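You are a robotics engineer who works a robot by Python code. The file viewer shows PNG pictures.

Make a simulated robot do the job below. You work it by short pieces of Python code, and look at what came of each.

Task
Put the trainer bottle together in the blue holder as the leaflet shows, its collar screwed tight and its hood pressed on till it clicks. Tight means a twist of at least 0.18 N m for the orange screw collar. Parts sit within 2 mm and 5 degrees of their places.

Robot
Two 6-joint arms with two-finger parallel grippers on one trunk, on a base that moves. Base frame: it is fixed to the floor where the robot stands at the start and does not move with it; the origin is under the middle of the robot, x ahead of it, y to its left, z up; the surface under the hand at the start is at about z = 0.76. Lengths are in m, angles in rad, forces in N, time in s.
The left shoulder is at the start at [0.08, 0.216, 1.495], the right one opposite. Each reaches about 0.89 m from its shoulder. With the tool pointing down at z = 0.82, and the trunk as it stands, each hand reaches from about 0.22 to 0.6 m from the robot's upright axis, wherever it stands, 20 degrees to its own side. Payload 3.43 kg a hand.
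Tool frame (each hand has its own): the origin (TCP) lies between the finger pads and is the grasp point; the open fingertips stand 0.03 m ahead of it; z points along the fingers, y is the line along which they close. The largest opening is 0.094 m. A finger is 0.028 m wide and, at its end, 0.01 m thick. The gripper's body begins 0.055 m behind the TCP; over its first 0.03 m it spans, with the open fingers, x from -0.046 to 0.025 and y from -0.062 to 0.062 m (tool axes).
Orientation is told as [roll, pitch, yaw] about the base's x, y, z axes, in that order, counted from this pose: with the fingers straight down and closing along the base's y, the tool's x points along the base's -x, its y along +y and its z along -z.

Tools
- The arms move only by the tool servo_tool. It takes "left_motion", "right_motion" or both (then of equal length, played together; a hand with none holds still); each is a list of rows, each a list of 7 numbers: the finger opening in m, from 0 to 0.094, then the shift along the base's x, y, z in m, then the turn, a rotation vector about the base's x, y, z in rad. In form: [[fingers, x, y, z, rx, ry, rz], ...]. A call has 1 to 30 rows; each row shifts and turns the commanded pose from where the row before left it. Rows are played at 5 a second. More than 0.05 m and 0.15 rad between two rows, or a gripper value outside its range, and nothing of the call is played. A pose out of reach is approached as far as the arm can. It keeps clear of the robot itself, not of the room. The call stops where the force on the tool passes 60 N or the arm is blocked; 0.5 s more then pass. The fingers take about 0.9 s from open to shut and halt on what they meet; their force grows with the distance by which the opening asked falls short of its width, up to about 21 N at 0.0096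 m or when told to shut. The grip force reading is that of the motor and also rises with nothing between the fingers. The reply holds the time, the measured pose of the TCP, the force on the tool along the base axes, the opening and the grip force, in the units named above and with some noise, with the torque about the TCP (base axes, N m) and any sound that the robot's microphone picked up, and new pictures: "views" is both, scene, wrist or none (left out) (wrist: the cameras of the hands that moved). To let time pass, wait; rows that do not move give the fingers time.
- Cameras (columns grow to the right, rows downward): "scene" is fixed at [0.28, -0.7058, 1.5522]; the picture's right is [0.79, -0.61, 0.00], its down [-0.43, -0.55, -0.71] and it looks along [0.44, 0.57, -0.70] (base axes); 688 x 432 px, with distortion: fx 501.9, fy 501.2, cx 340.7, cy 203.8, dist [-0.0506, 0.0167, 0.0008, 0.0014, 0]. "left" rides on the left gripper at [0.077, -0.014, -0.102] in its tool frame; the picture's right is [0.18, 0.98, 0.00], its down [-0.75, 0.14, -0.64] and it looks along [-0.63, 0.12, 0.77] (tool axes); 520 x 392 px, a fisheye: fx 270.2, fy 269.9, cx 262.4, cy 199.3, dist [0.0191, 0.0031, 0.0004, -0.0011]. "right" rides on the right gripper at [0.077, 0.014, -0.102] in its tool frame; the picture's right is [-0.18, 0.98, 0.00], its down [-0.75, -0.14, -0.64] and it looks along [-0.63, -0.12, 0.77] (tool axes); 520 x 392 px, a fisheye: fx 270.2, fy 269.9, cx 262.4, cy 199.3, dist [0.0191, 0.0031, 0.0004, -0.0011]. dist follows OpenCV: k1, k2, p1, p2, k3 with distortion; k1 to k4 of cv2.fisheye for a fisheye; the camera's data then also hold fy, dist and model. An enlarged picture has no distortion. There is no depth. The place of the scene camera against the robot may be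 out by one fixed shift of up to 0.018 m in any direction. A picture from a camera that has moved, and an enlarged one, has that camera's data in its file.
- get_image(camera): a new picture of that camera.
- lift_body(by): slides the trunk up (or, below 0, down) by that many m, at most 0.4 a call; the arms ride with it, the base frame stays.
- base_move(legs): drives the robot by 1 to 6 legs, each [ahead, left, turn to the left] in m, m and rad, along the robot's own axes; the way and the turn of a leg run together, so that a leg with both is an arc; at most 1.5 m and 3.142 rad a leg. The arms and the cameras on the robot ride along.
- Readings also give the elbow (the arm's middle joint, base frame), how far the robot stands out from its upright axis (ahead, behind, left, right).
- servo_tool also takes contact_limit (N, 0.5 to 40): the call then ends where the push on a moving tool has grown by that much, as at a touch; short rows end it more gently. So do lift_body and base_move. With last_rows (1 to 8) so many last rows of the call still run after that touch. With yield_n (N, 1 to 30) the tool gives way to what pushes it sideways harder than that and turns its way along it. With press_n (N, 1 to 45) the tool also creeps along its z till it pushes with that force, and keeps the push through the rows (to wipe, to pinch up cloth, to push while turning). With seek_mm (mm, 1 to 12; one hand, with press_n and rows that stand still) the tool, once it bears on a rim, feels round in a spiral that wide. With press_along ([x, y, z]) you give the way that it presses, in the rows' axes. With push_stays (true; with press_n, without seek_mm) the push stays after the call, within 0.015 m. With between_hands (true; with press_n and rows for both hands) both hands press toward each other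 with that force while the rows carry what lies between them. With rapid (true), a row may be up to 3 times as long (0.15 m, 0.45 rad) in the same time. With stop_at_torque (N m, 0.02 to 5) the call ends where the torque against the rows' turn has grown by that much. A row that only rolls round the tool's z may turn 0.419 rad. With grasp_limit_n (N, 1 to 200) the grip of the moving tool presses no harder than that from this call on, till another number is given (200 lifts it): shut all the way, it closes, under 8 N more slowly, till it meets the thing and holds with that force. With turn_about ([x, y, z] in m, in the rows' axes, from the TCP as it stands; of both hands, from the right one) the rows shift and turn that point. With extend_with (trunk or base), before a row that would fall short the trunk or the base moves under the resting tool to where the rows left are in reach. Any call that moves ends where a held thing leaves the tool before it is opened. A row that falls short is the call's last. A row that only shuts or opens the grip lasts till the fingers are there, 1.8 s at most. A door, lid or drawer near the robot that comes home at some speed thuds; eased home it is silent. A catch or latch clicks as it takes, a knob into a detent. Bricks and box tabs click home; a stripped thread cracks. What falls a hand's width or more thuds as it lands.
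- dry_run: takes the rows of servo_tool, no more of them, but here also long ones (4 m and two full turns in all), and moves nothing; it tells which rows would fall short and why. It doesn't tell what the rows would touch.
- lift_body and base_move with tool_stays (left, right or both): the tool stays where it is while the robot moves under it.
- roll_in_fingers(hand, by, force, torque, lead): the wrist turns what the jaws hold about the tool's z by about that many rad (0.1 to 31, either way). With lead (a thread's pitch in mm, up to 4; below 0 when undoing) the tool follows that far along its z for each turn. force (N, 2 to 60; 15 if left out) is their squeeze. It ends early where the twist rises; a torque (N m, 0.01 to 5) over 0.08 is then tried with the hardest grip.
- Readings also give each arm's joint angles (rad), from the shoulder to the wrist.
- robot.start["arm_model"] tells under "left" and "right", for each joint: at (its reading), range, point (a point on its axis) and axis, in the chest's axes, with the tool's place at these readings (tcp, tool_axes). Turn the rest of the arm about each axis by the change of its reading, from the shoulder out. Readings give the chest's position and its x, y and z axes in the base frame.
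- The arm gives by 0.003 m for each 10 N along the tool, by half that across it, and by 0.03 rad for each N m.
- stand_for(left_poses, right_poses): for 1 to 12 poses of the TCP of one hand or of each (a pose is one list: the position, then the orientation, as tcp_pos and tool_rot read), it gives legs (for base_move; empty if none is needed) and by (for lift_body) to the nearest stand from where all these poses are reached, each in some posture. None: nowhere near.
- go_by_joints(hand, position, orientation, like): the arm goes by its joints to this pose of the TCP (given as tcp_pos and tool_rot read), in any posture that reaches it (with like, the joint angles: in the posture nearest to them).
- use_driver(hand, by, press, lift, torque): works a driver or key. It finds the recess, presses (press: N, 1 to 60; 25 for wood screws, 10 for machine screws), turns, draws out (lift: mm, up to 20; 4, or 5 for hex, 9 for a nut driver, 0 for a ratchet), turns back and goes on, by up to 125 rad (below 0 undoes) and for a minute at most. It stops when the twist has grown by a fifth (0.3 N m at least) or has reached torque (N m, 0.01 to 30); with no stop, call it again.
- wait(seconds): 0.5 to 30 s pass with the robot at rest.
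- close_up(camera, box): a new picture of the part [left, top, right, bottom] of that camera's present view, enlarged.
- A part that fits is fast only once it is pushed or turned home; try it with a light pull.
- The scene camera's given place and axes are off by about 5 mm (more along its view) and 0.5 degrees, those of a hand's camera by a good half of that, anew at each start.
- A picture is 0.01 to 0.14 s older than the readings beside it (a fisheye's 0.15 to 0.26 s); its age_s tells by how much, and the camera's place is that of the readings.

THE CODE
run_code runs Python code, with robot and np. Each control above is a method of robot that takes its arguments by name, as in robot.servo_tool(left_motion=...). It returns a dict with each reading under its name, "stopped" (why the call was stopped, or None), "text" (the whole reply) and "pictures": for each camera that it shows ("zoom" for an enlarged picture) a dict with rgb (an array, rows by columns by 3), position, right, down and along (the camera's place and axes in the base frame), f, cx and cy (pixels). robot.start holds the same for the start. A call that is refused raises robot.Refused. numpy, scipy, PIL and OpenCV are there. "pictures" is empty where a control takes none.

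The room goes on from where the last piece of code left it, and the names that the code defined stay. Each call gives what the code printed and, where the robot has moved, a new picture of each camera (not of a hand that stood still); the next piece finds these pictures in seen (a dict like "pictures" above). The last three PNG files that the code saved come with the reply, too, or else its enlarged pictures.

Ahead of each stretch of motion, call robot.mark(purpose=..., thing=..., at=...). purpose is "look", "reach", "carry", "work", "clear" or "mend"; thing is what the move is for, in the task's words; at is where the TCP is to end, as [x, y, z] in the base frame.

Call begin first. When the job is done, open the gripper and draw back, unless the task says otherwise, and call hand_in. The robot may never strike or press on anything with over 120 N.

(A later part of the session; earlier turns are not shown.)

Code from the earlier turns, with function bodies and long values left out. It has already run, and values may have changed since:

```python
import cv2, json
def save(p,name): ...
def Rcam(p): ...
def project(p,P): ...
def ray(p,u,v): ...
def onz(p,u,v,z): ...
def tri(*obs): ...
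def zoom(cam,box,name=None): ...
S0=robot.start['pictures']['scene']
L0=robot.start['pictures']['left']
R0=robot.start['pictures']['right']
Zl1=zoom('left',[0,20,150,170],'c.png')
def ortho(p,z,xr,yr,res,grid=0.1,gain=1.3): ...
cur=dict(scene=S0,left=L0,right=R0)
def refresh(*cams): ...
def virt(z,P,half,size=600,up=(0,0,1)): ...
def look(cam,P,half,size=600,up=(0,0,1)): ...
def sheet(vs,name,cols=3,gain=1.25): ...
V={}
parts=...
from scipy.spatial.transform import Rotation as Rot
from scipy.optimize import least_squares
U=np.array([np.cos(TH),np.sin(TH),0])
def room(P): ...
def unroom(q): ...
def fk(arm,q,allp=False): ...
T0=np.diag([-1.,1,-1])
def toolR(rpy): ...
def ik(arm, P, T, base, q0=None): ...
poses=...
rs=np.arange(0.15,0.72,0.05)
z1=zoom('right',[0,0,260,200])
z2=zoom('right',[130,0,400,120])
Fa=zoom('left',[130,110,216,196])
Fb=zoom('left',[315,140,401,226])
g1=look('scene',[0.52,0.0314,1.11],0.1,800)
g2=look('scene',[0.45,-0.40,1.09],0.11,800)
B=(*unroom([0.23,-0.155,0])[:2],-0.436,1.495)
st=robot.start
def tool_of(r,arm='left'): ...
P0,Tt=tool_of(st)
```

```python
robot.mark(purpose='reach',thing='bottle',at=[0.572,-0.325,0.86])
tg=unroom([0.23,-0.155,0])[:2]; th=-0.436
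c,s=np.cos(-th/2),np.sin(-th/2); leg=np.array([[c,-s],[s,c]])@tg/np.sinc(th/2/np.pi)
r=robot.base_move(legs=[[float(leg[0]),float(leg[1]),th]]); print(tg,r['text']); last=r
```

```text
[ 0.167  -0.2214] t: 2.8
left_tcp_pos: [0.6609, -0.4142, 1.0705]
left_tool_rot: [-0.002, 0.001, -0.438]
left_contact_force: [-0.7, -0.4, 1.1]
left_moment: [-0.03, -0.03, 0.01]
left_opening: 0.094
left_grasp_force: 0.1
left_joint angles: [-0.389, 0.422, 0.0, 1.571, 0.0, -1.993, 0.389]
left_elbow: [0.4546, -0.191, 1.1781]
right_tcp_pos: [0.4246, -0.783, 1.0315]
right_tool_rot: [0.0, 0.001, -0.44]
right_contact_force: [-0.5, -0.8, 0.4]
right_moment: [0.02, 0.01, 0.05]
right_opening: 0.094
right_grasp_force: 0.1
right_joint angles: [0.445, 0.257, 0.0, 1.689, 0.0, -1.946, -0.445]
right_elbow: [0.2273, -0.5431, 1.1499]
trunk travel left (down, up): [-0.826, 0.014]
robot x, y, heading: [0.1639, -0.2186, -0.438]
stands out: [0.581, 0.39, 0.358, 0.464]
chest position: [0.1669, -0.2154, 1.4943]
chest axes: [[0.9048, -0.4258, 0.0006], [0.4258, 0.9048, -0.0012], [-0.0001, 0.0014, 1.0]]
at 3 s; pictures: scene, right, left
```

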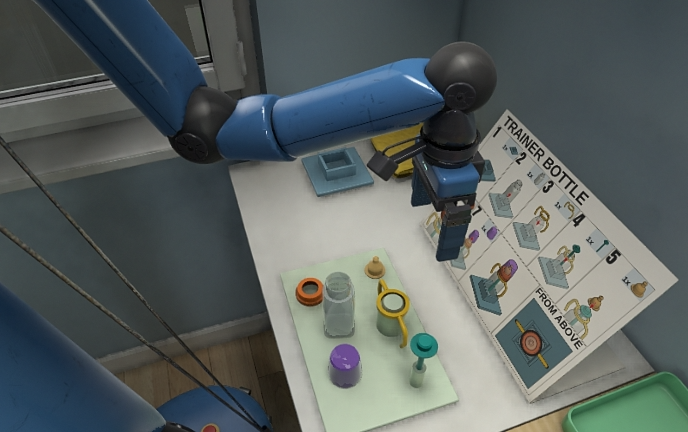

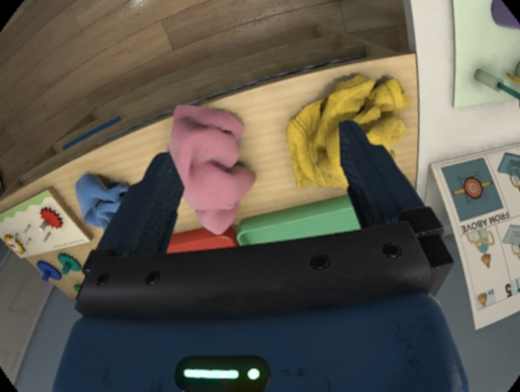

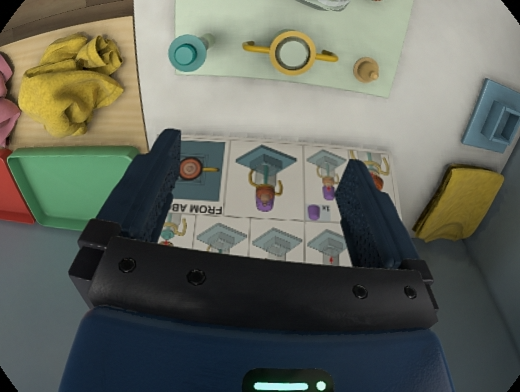

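```python
refresh()
ST={ 'S':dict(cam='scene',pic=S0), 'L0':dict(cam='left',pic=L0,read=robot.start), 'R0':dict(cam='right',pic=R0,read=robot.start), 'L1':dict(cam='left',pic=cur['left'],read=last),'R1':dict(cam='right',pic=cur['right'],read=last)}
VV={}
for (n,c),v in V.items(): VV[n,dict(scene='S',left='L0',right='R0')[c]]=v
parts['holder']=([0.83,0.024,0.78],0.07)
for n in ('bottle','collar','hood','holder'): VV[n,'S']=look('scene',np.array(parts[n][0])+[0.008,0.01,0],parts[n][1])
for n in ('ring','teat','holder'): VV[n,'L1']=look('left',*parts[n],up=U if n!='holder' else (0,0,1))
VV['straw','L1']=look('left',[0.604,-0.483,0.88],0.04,up=U)
PL1=np.array(last['left_tcp_pos'])
VV['grip1','S']=look('scene',PL1+[0.005,0.005,0.01],0.07)
sheet([VV['bottle','S'],VV['collar','S'],VV['hood','S'],VV['ring','L1'],VV['teat','L1'],VV['straw','L1']],'a.png',gain=1.1)
sheet([VV['holder','S'],VV['holder','L1'],VV['grip1','S']],'b.png',gain=1.6)
```

```text
at 3 s; pictures: a.png, b.png
```

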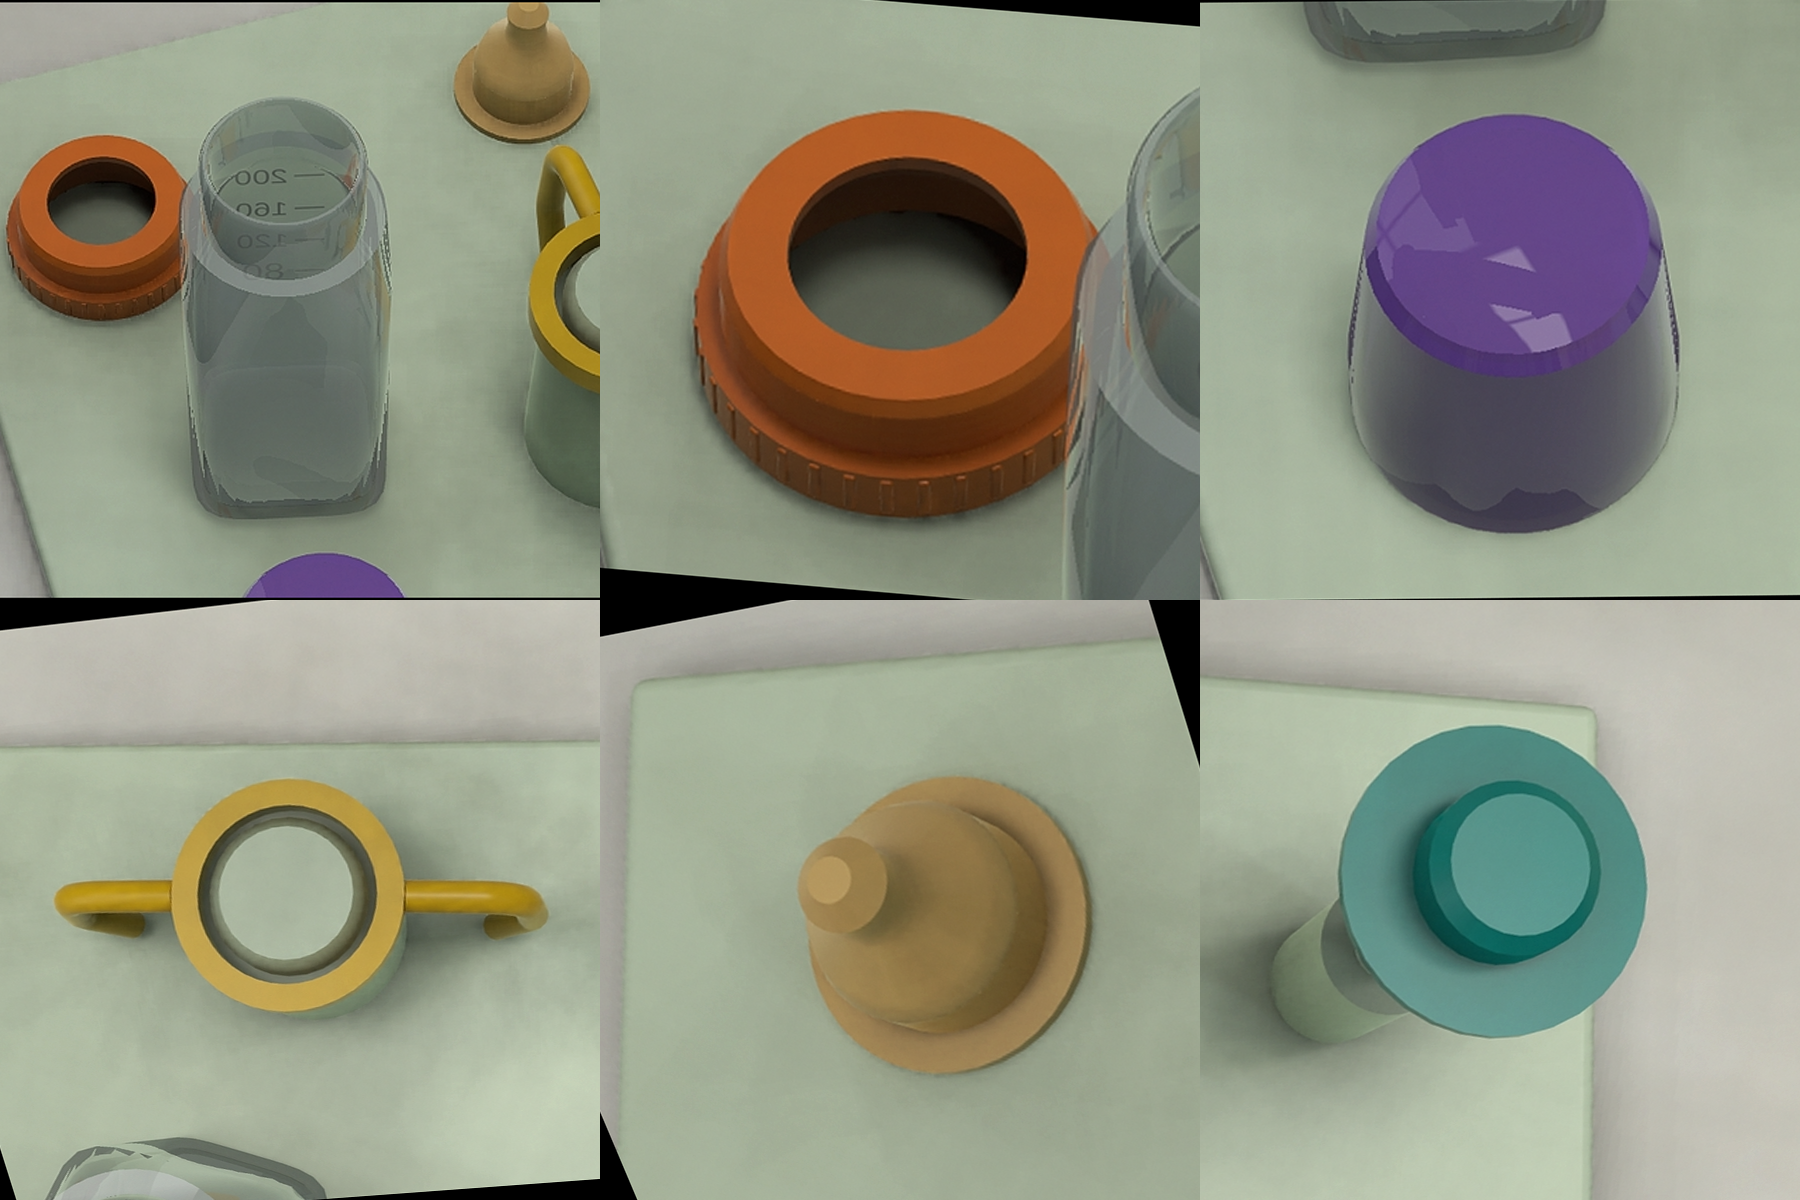

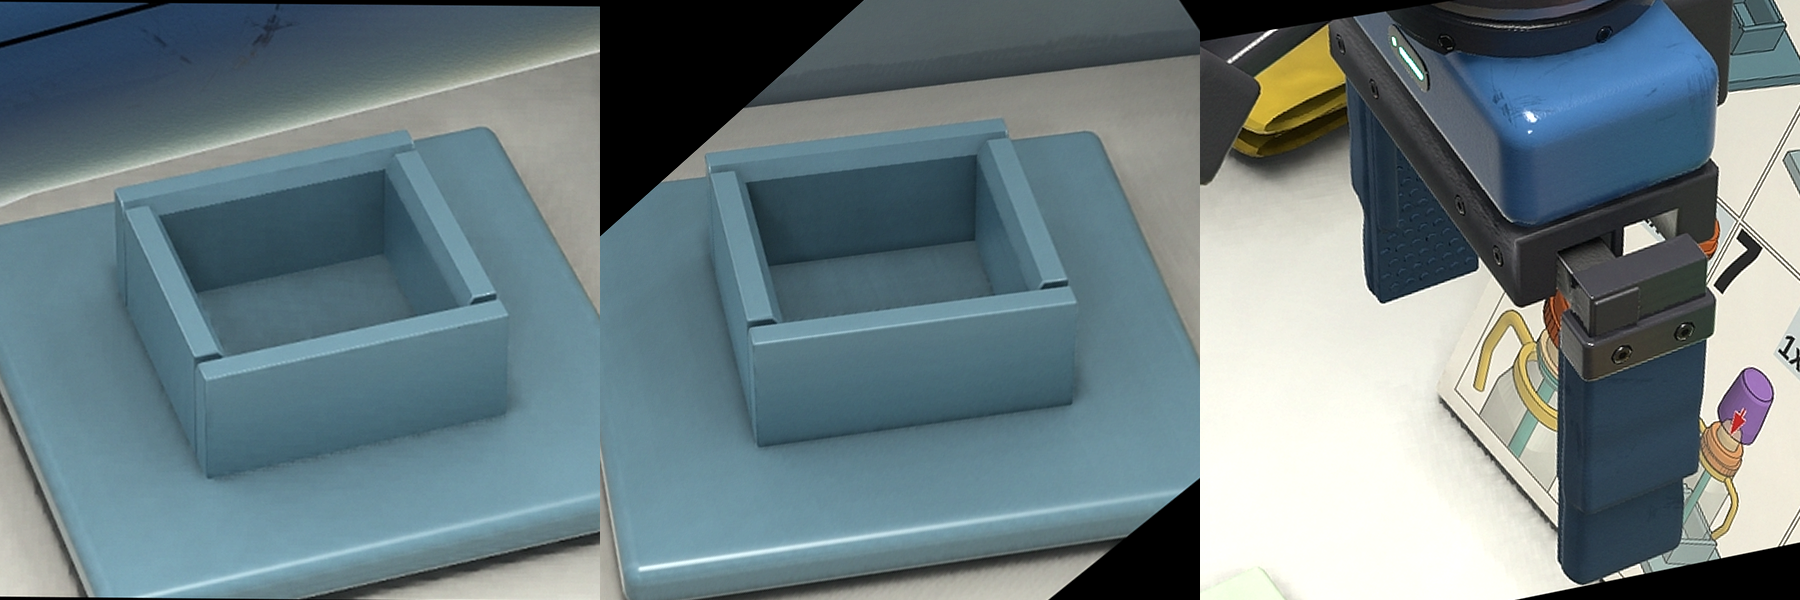

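```python
from scipy.ndimage import map_coordinates, gaussian_filter
def circ(c,r,t): return np.array(c)+r*np.stack([np.cos(t),np.sin(t),0*t],-1)
def dirs(v,uv):
    uv=np.asarray(uv,float).reshape(-1,2)
    d=np.c_[(uv[:,0]-v['cx'])/v['f'],(uv[:,1]-v['cy'])/v['f'],np.ones(len(uv))]@Rcam(v)
    return d/np.linalg.norm(d,axis=1,keepdims=True)
def edge_search(v,uv,nr,k):
    if 'g' not in v: v['g']=[gaussian_filter(v['rgb'][...,i].astype(float),0.9) for i in range(3)]
    s=np.arange(-k,k+0.01,0.25); P=uv[:,None,:]+s[None,:,None]*nr[:,None,:]
    I=np.stack([map_coordinates(g,[P[...,1],P[...,0]],order=1,mode='nearest') for g in v['g']],-1)
    G=np.linalg.norm(np.gradient(gaussian_filter(I,(0,2,0),mode='nearest'),axis=1),axis=-1)*4
    j=G.argmax(1); ok=(j>0)&(j<len(s)-1)&(G.max(1)>1.5)
    return P[np.arange(len(uv)),j],ok
def snap(v,c,r,arc=None,ks=(6,3,2.5),fixr=False):
    c=np.array(c,float); t=np.linspace(0,2*np.pi,180,endpoint=False)
    for k in ks:
        uv=project(v,circ(c,r,t)); tg=project(v,circ(c,r,t+0.01))-uv; nr=np.c_[tg[:,1],-tg[:,0]]; nr/=np.linalg.norm(nr,axis=1,keepdims=True)
        E,ok=edge_search(v,uv,nr,k)
        if arc is not None:  # picture angles in degrees: 0 right, 90 up
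            cc=project(v,c); a=np.degrees(np.arctan2(-(uv[:,1]-cc[1]),uv[:,0]-cc[0]))
            ok&=np.any([((a-a0)%360)<=(a1-a0) for a0,a1 in arc],0)
        E=E[ok]; d=dirs(v,E); o=v['position']; Q=o+d*((c[2]-o[2])/d[:,2:]); px=np.linalg.norm(c-o)/v['f']
        r0=r
        s=least_squares(lambda x:(np.hypot(Q[:,0]-x[0],Q[:,1]-x[1])-(r0 if fixr else x[2]))/px,[c[0],c[1],r],loss='cauchy',f_scale=0.7,x_scale=1e-3)
        c[:2]=s.x[:2]; r=s.x[2]
    inl=np.abs(s.fun)<1.6
    v.setdefault('marks',[]).append(E[inl])
    return c,r,E[inl]
def snap_px(v,z,cu,cv,hw,**k):
    c=onz(v,cu,cv,z); r=hw*np.linalg.norm(c-v['position'])/v['f']
    return snap(v,c,r,**k)
def marked(v):
    im=v['rgb'].copy()
    for E in v.get('marks',[]):
        for e in E[::2]: cv2.circle(im,(int(round(e[0])),int(round(e[1]))),1,(255,0,0),-1)
    return im
OBS={}  # (feature,station)->(kind, nominal world dirs)
FE={}
def addc(name,part,st,z,cu,cv,hw,**k):
    v=VV[part,st]; c,r,E=snap_px(v,z,cu,cv,hw,**k); OBS[name,st]=('c',dirs(v,E)); FE.setdefault(name,np.r_[c,r])
    print(name,st,c,round(r,5),len(E))
def addp(name,part,st,z,u,v_):
    v=VV[part,st]; OBS[name,st]=('p',dirs(v,[u,v_])); FE.setdefault(name,onz(v,u,v_,z)); v.setdefault('marks',[]).append(np.array([[u,v_]]))
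addc('post','ring','L1',0.836,285,292,67); addc('post','ring','L0',0.836,303,248,65); addc('post','ring','R0',0.836,315,263,66); addc('post','ring','S',0.836,304,236,65)
addc('ringin','ring','L1',0.837,288,294,89); addc('ringin','ring','L0',0.837,302,254,87); addc('ringin','ring','R0',0.837,316,269,89); addc('ringin','ring','S',0.837,304,241,86)
addc('strawtop','straw','L1',0.898,321,263,70); addc('strawtop','straw','R0',0.898,320,106,45); addc('strawtop','straw','S',0.898,306,128,41)
addc('strawdisc','straw','L1',0.886,295,279,151); addc('strawdisc','straw','R0',0.886,320,147,98,arc=[(120,420)]); addc('strawdisc','straw','S',0.886,307,157,91)
addc('teattop','teat','L1',0.803,227,280,24); addc('teattop','teat','L0',0.803,315,177,24); addc('teattop','teat','S',0.803,321,160,23)
addc('teatfl','teat','L1',0.765,337,324,150,arc=[(-130,120)]); addc('teatfl','teat','L0',0.765,315,388,150,arc=[(150,390)]); addc('teatfl','teat','S',0.765,321,342,150,arc=[(150,390)])
addc('collarin','collar','L0',0.78,292,254,121); addc('collarin','collar','R0',0.78,299,255,121); addc('collarin','collar','S',0.78,308,253,119)
addc('hoodtop','hood','R0',0.82,322,238,143); addc('hoodtop','hood','S',0.82,313,234,136); addc('hoodtop','hood','L0',0.82,300,166,137)
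addc('neck','bottle','L0',0.888,316,108,86);addc('neck','bottle','S',0.888,282,163,84)
for n,(a,b,c_,d) in dict(tNL=((244,460),(240,354),(115,189),(105,154)),tNR=((554,545),(378,495),(208,380),(155,343)),tFR=((650,326),(664,416),(508,316),(477,302)),tFL=((367,257),(509,288),(406,130),(402,118)),bNR=((551,631),(381,609),(208,478),(158,446)),bNL=((250,548),(245,462),None,None),bFR=(None,(662,529),(505,413),(472,404))).items():
    for st,p in zip(('L0','R0','S','L1'),(a,b,c_,d)):
        if p: addp(n,'holder',st,0.798 if n[0]=='t' else 0.768,*p)
sheet([marked(VV[k]) for k in [('ring','L1'),('ring','L0'),('ring','R0'),('ring','S'),('straw','L1'),('straw','R0')]],'a.png',gain=1)
sheet([marked(VV[k]) for k in [('straw','S'),('teat','L1'),('teat','L0'),('teat','S'),('hood','R0'),('hood','S')]],'b.png',gain=1)
sheet([marked(VV[k]) for k in [('hood','L0'),('bottle','L0'),('bottle','S'),('collar','S'),('collar','R0'),('collar','L0')]],'c.png',gain=1)
```

```text
post L1 [ 0.6461 -0.3732  0.836 ] 0.01614 180
post L0 [ 0.6456 -0.3756  0.836 ] 0.01609 173
post R0 [ 0.6453 -0.3791  0.836 ] 0.01622 175
post S [ 0.6528 -0.3703  0.836 ] 0.01607 179
ringin L1 [ 0.6456 -0.3734  0.837 ] 0.02152 180
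ringin L0 [ 0.6439 -0.372   0.837 ] 0.02141 180
ringin R0 [ 0.6427 -0.3792  0.837 ] 0.02147 180
ringin S [ 0.6512 -0.3718  0.837 ] 0.02148 180
strawtop L1 [ 0.6063 -0.4817  0.898 ] 0.00904 180
strawtop R0 [ 0.6039 -0.4872  0.898 ] 0.009 165
strawtop S [ 0.6116 -0.4791  0.898 ] 0.00897 180
strawdisc L1 [ 0.6063 -0.4817  0.886 ] 0.02061 161
strawdisc R0 [ 0.6038 -0.4873  0.886 ] 0.02055 146
strawdisc S [ 0.6111 -0.4795  0.886 ] 0.02094 147
teattop L1 [ 0.7047 -0.2608  0.803 ] 0.00306 180
teattop L0 [ 0.7057 -0.268   0.803 ] 0.00305 168
teattop S [ 0.7125 -0.2581  0.803 ] 0.00303 167
teatfl L1 [ 0.7044 -0.2613  0.765 ] 0.02084 127
teatfl L0 [ 0.705  -0.2671  0.765 ] 0.02077 129
teatfl S [ 0.7122 -0.2587  0.765 ] 0.02064 125
collarin L0 [ 0.5717 -0.2373  0.78  ] 0.01606 180
collarin R0 [ 0.5715 -0.2344  0.78  ] 0.01607 180
collarin S [ 0.5798 -0.2249  0.78  ] 0.01589 180
hoodtop R0 [ 0.5224 -0.4024  0.82  ] 0.02222 179
hoodtop S [ 0.5304 -0.3932  0.82  ] 0.02203 178
hoodtop L0 [ 0.523  -0.3983  0.82  ] 0.02206 178
neck L0 [ 0.5741 -0.3349  0.888 ] 0.02042 154
neck S [ 0.581  -0.3101  0.888 ] 0.01999 146
at 3 s; pictures: a.png, b.png, c.png
```

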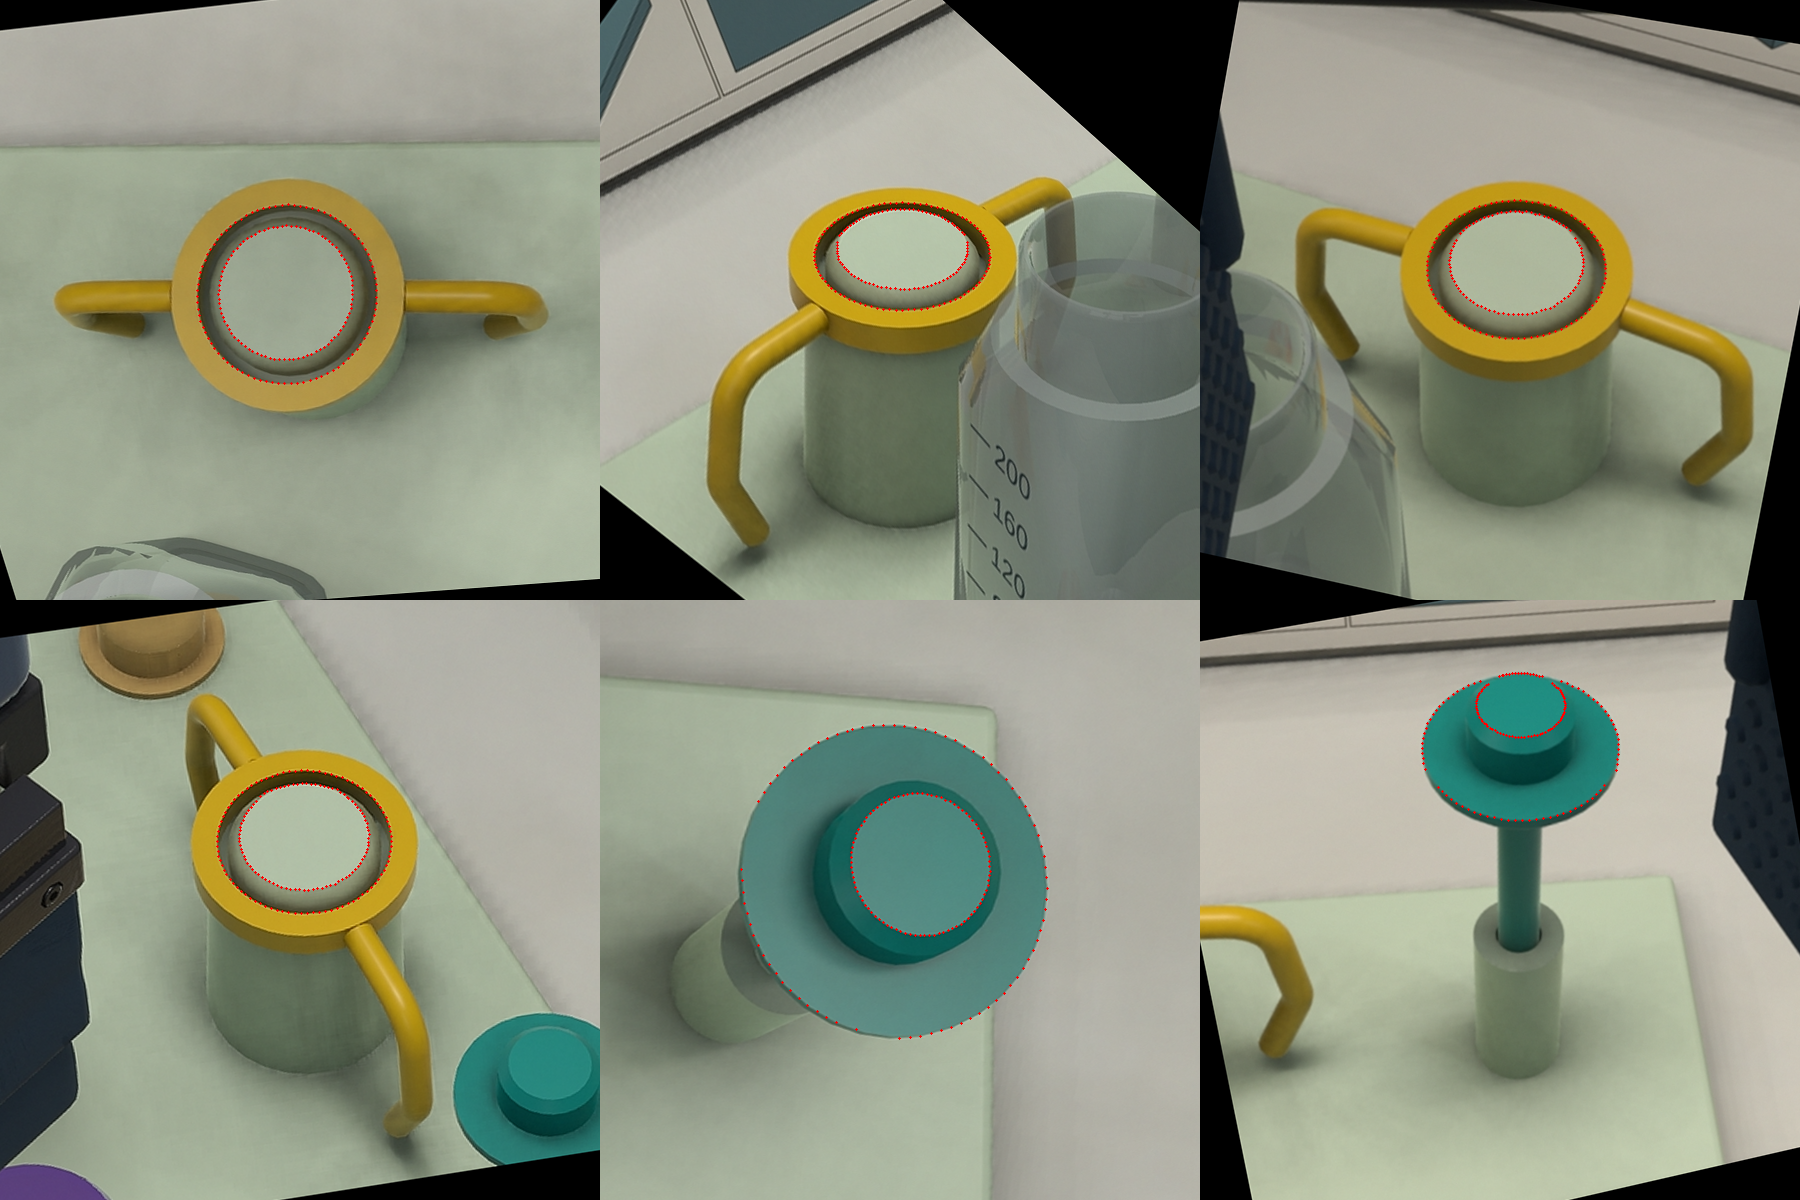

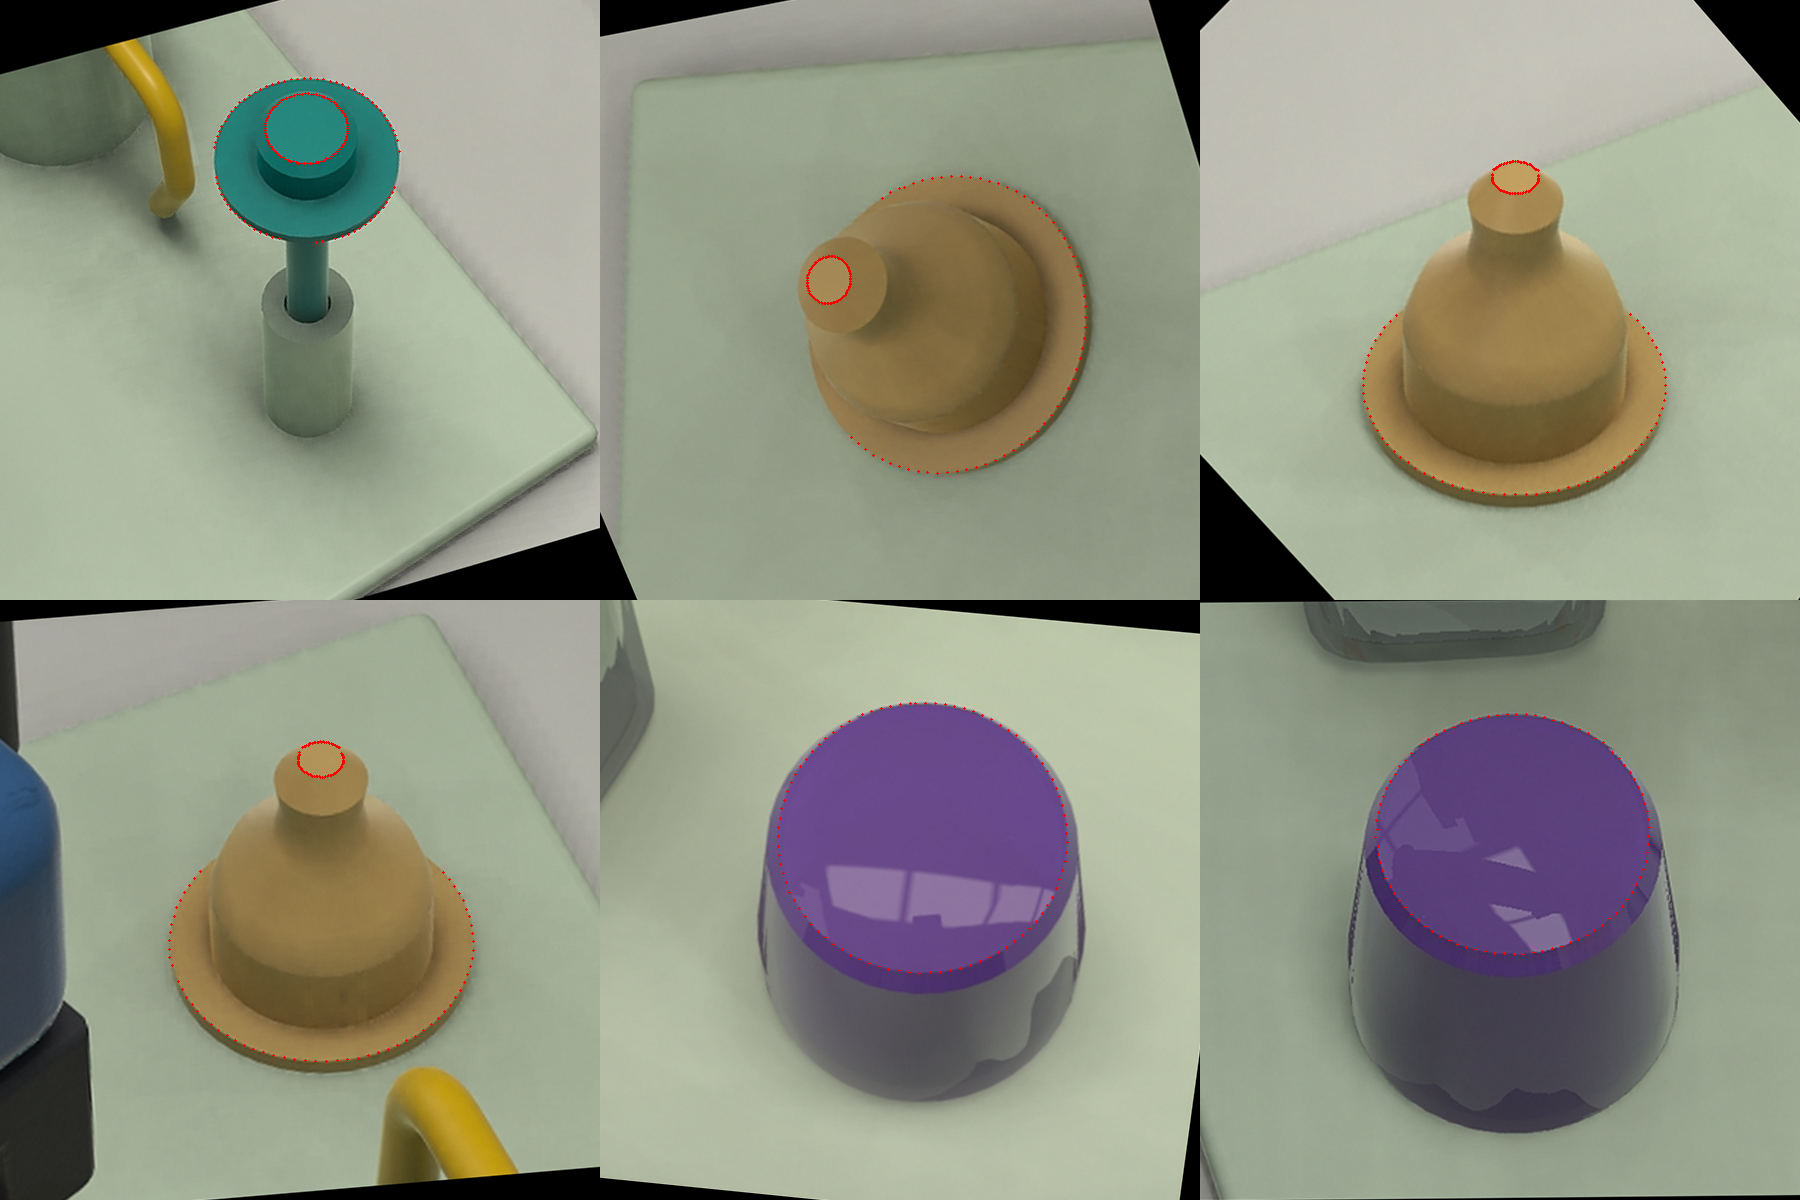

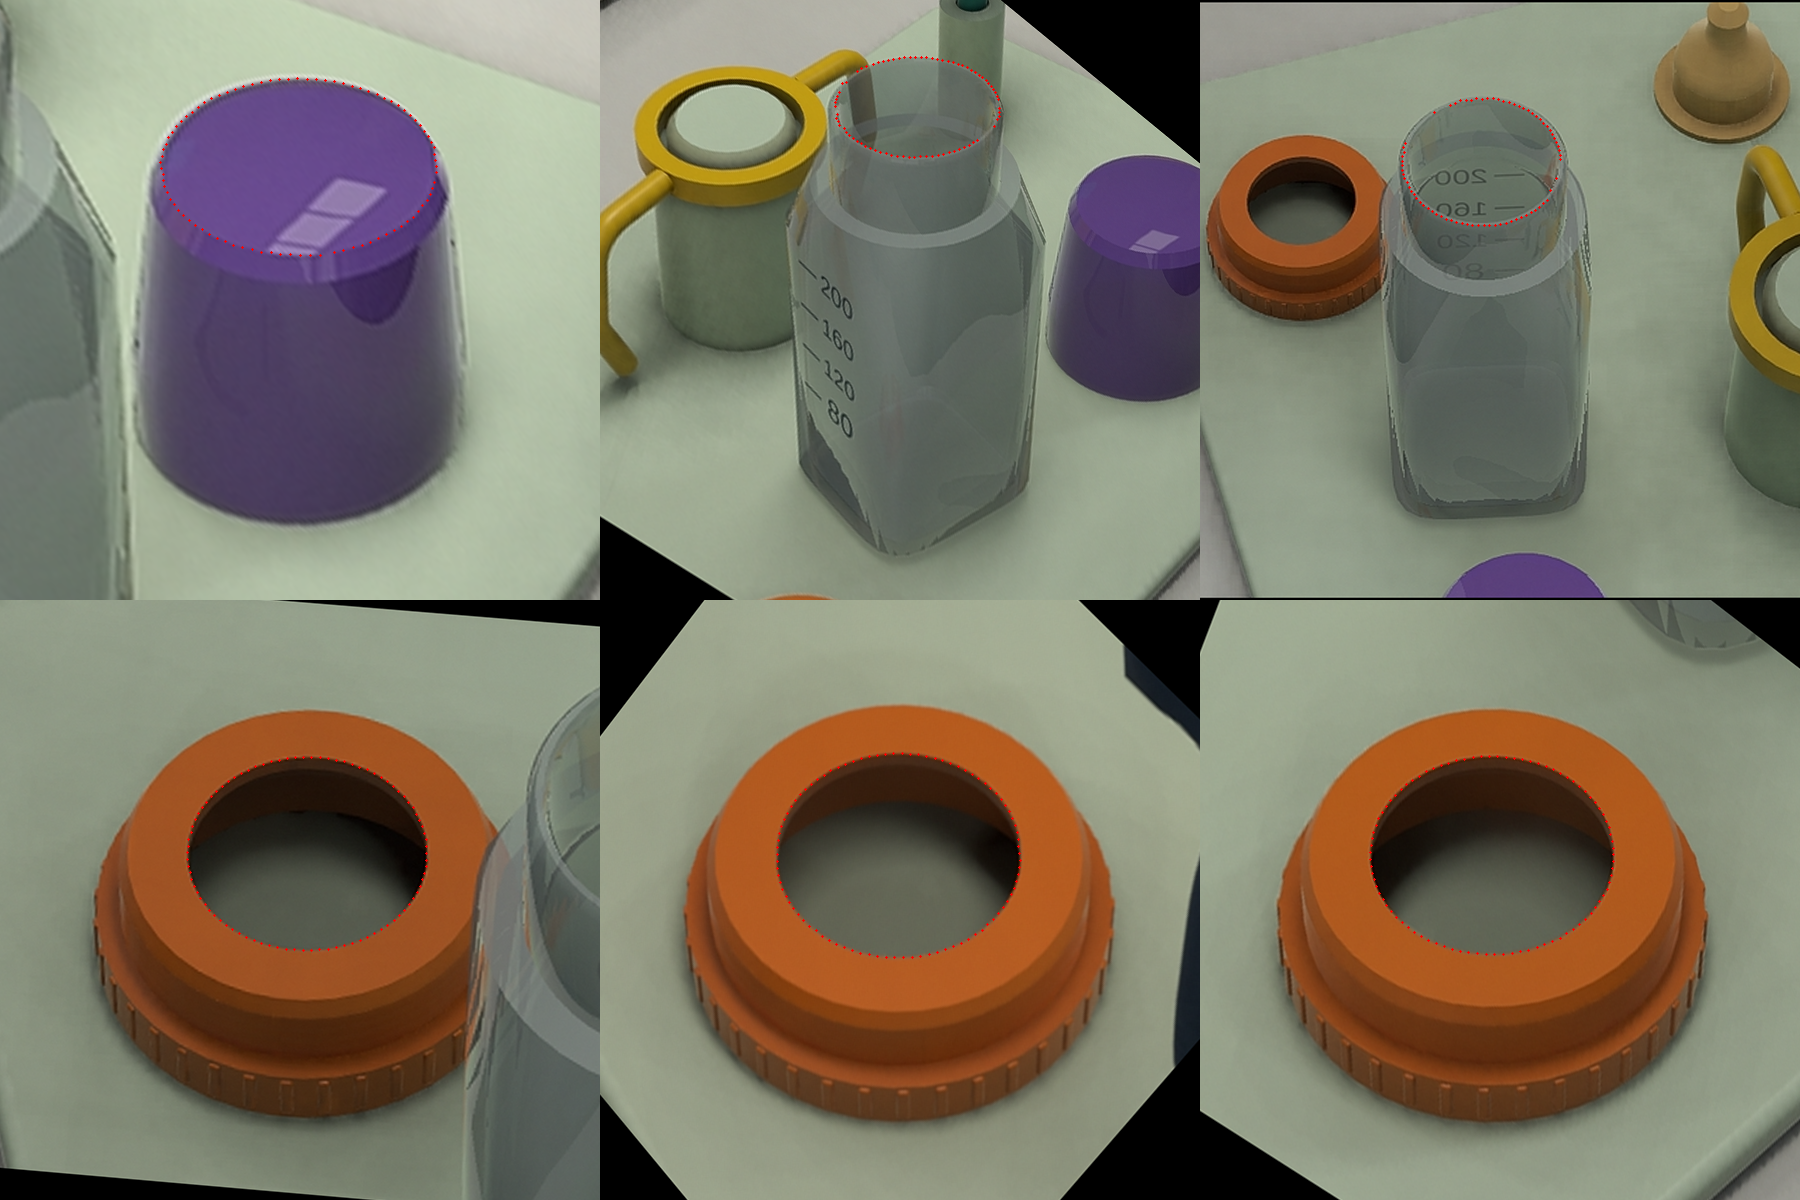

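```python
from scipy.interpolate import BSpline
def pose(r=None):
    r=r or last; return np.array(r['left_tcp_pos']),Rot.from_euler('xyz',r['left_tool_rot'])
def brief(r):
    keep=[l for l in r['text'].split('\n') if not l.startswith(('right_','stands','chest axes','trunk','left_elbow','robot x'))]
    print(' | '.join(keep))
def polyline(pts,blend):
    pts=[np.array(p,float) for p in pts]; out=[pts[0]]
    for i in range(1,len(pts)-1):
        a,b,c=pts[i-1:i+2]; bl=blend[i-1] if np.ndim(blend) else blend
        la=np.linalg.norm(a-b); lc=np.linalg.norm(c-b)
        da=min(bl,la*(1 if i==1 else .5)); dc=min(bl,lc*(1 if i==len(pts)-2 else .5))
        A=b+(a-b)/la*da; C=b+(c-b)/lc*dc
        out+=[(1-t)**2*A+2*t*(1-t)*b+t*t*C for t in np.linspace(0,1,20)]
    out.append(pts[-1]); out=np.array(out)
    s=np.r_[0,np.cumsum(np.linalg.norm(np.diff(out,axis=0),axis=1))]
    return out,s
def plan(way,rpy=None,op=0.094,op0=None,blend=0.05,vmax=0.042,wmax=0.13,rot_span=(0,1),op_span=(0,1),nmin=2,start=None):
    P,Rr=start or pose(); pts,s=polyline([P]+list(way),blend); L=s[-1]
    rv=(Rot.from_euler('xyz',rpy)*Rr.inv()).as_rotvec() if rpy is not None else np.zeros(3)
    for n in range(nmin,61):
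        k=np.arange(n)+0.5; w=np.minimum(1,np.minimum(k,n-k)/2.5); f=np.r_[0,np.cumsum(w)]/w.sum()
        Q=np.stack([np.interp(f*L,s,pts[:,i]) for i in range(3)],1)
        g=np.clip((f-rot_span[0])/(rot_span[1]-rot_span[0]),0,1)
        dq=np.diff(Q,axis=0); dr=np.diff(g)[:,None]*rv
        if np.linalg.norm(dq,axis=1).max()<=vmax and np.linalg.norm(dr,axis=1).max()<=wmax: break
    h=np.clip((f[1:]-op_span[0])/(op_span[1]-op_span[0]),0,1); o0=op if op0 is None else op0
    return np.c_[o0+(op-o0)*h,dq,dr].tolist()
LOG=[]
def run(rows,**k):
    global last
    last=robot.servo_tool(left_motion=rows,**k); LOG.append(last); brief(last); return last
def station(name):
    refresh('left','scene'); ST[name]=dict(cam='left',pic=cur['left'],read=last)
    P,T=tool_of(last); print(name,'cam in tool',T.T@(cur['left']['position']-P),Rot.from_matrix(Rcam(cur['left'])@T).as_rotvec())
for s_ in ('L0','L1'):
    P,T=tool_of(ST[s_]['read']); print(T.T@(ST[s_]['pic']['position']-P),Rot.from_matrix(Rcam(ST[s_]['pic'])@T).as_rotvec())
robot.mark(purpose='reach',thing='bottle',at=[0.573,-0.324,0.86])
rows=plan([[0.573,-0.324,1.0],[0.573,-0.324,0.955]],[0,0,np.radians(-34)])
print(len(rows),robot.dry_run(left_motion=rows)['text'])
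```

```text
[ 0.0769 -0.0148 -0.101 ] [ 0.5798  0.4799 -1.3249]
[ 0.0772 -0.0148 -0.1017] [ 0.5806  0.4826 -1.3259]
7 every row is in reach
at 3 s; pictures: scene
```

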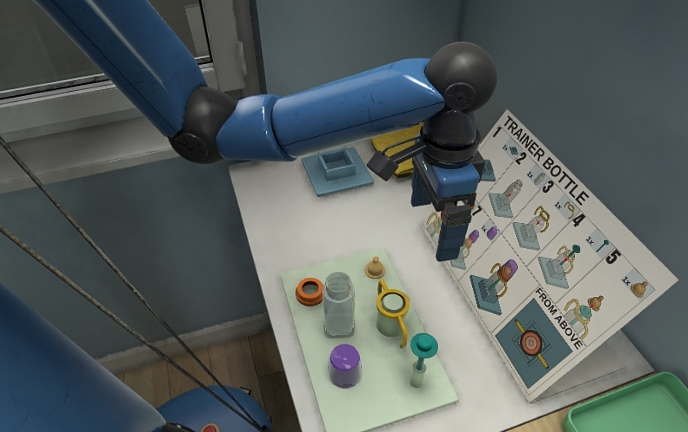

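```python
run(rows); station('L2')
for n in ('ring','teat','straw','collar','hood'):
    try: VV[n,'L2']=look('left',*parts[n])
    except Exception as e: print(n,e)
VV['bottle','L2']=look('left',[0.573,-0.324,0.85],0.065,900)
VV['grip2','S']=look('scene',pose()[0]+[0.005,0.005,-0.03],0.09,900)
sheet([VV[n,'L2'] for n in ('ring','teat','straw','collar','hood') if (n,'L2') in VV],'a.png',gain=1.1)
sheet([VV['bottle','L2'],VV['grip2','S']],'b.png',2,gain=1.2)
```

```text
t: 4.8 | left_tcp_pos: [0.5734, -0.3243, 0.9546] | left_tool_rot: [0.001, -0.003, -0.6] | left_contact_force: [-0.6, 0.4, -0.5] | left_moment: [-0.02, -0.01, -0.02] | left_opening: 0.094 | left_grasp_force: 0.0 | left_joint angles: [-0.396, 0.01, 0.0, 1.763, 0.0, -1.772, 0.237] | left joints allow a turn about the tool's z of: [3.142, -2.618] | chest position: [0.1677, -0.2182, 1.495]
L2 cam in tool [ 0.0766 -0.015  -0.103 ] [ 0.5815  0.4804 -1.3231]
at 5 s; pictures: scene, left, a.png, b.png
```

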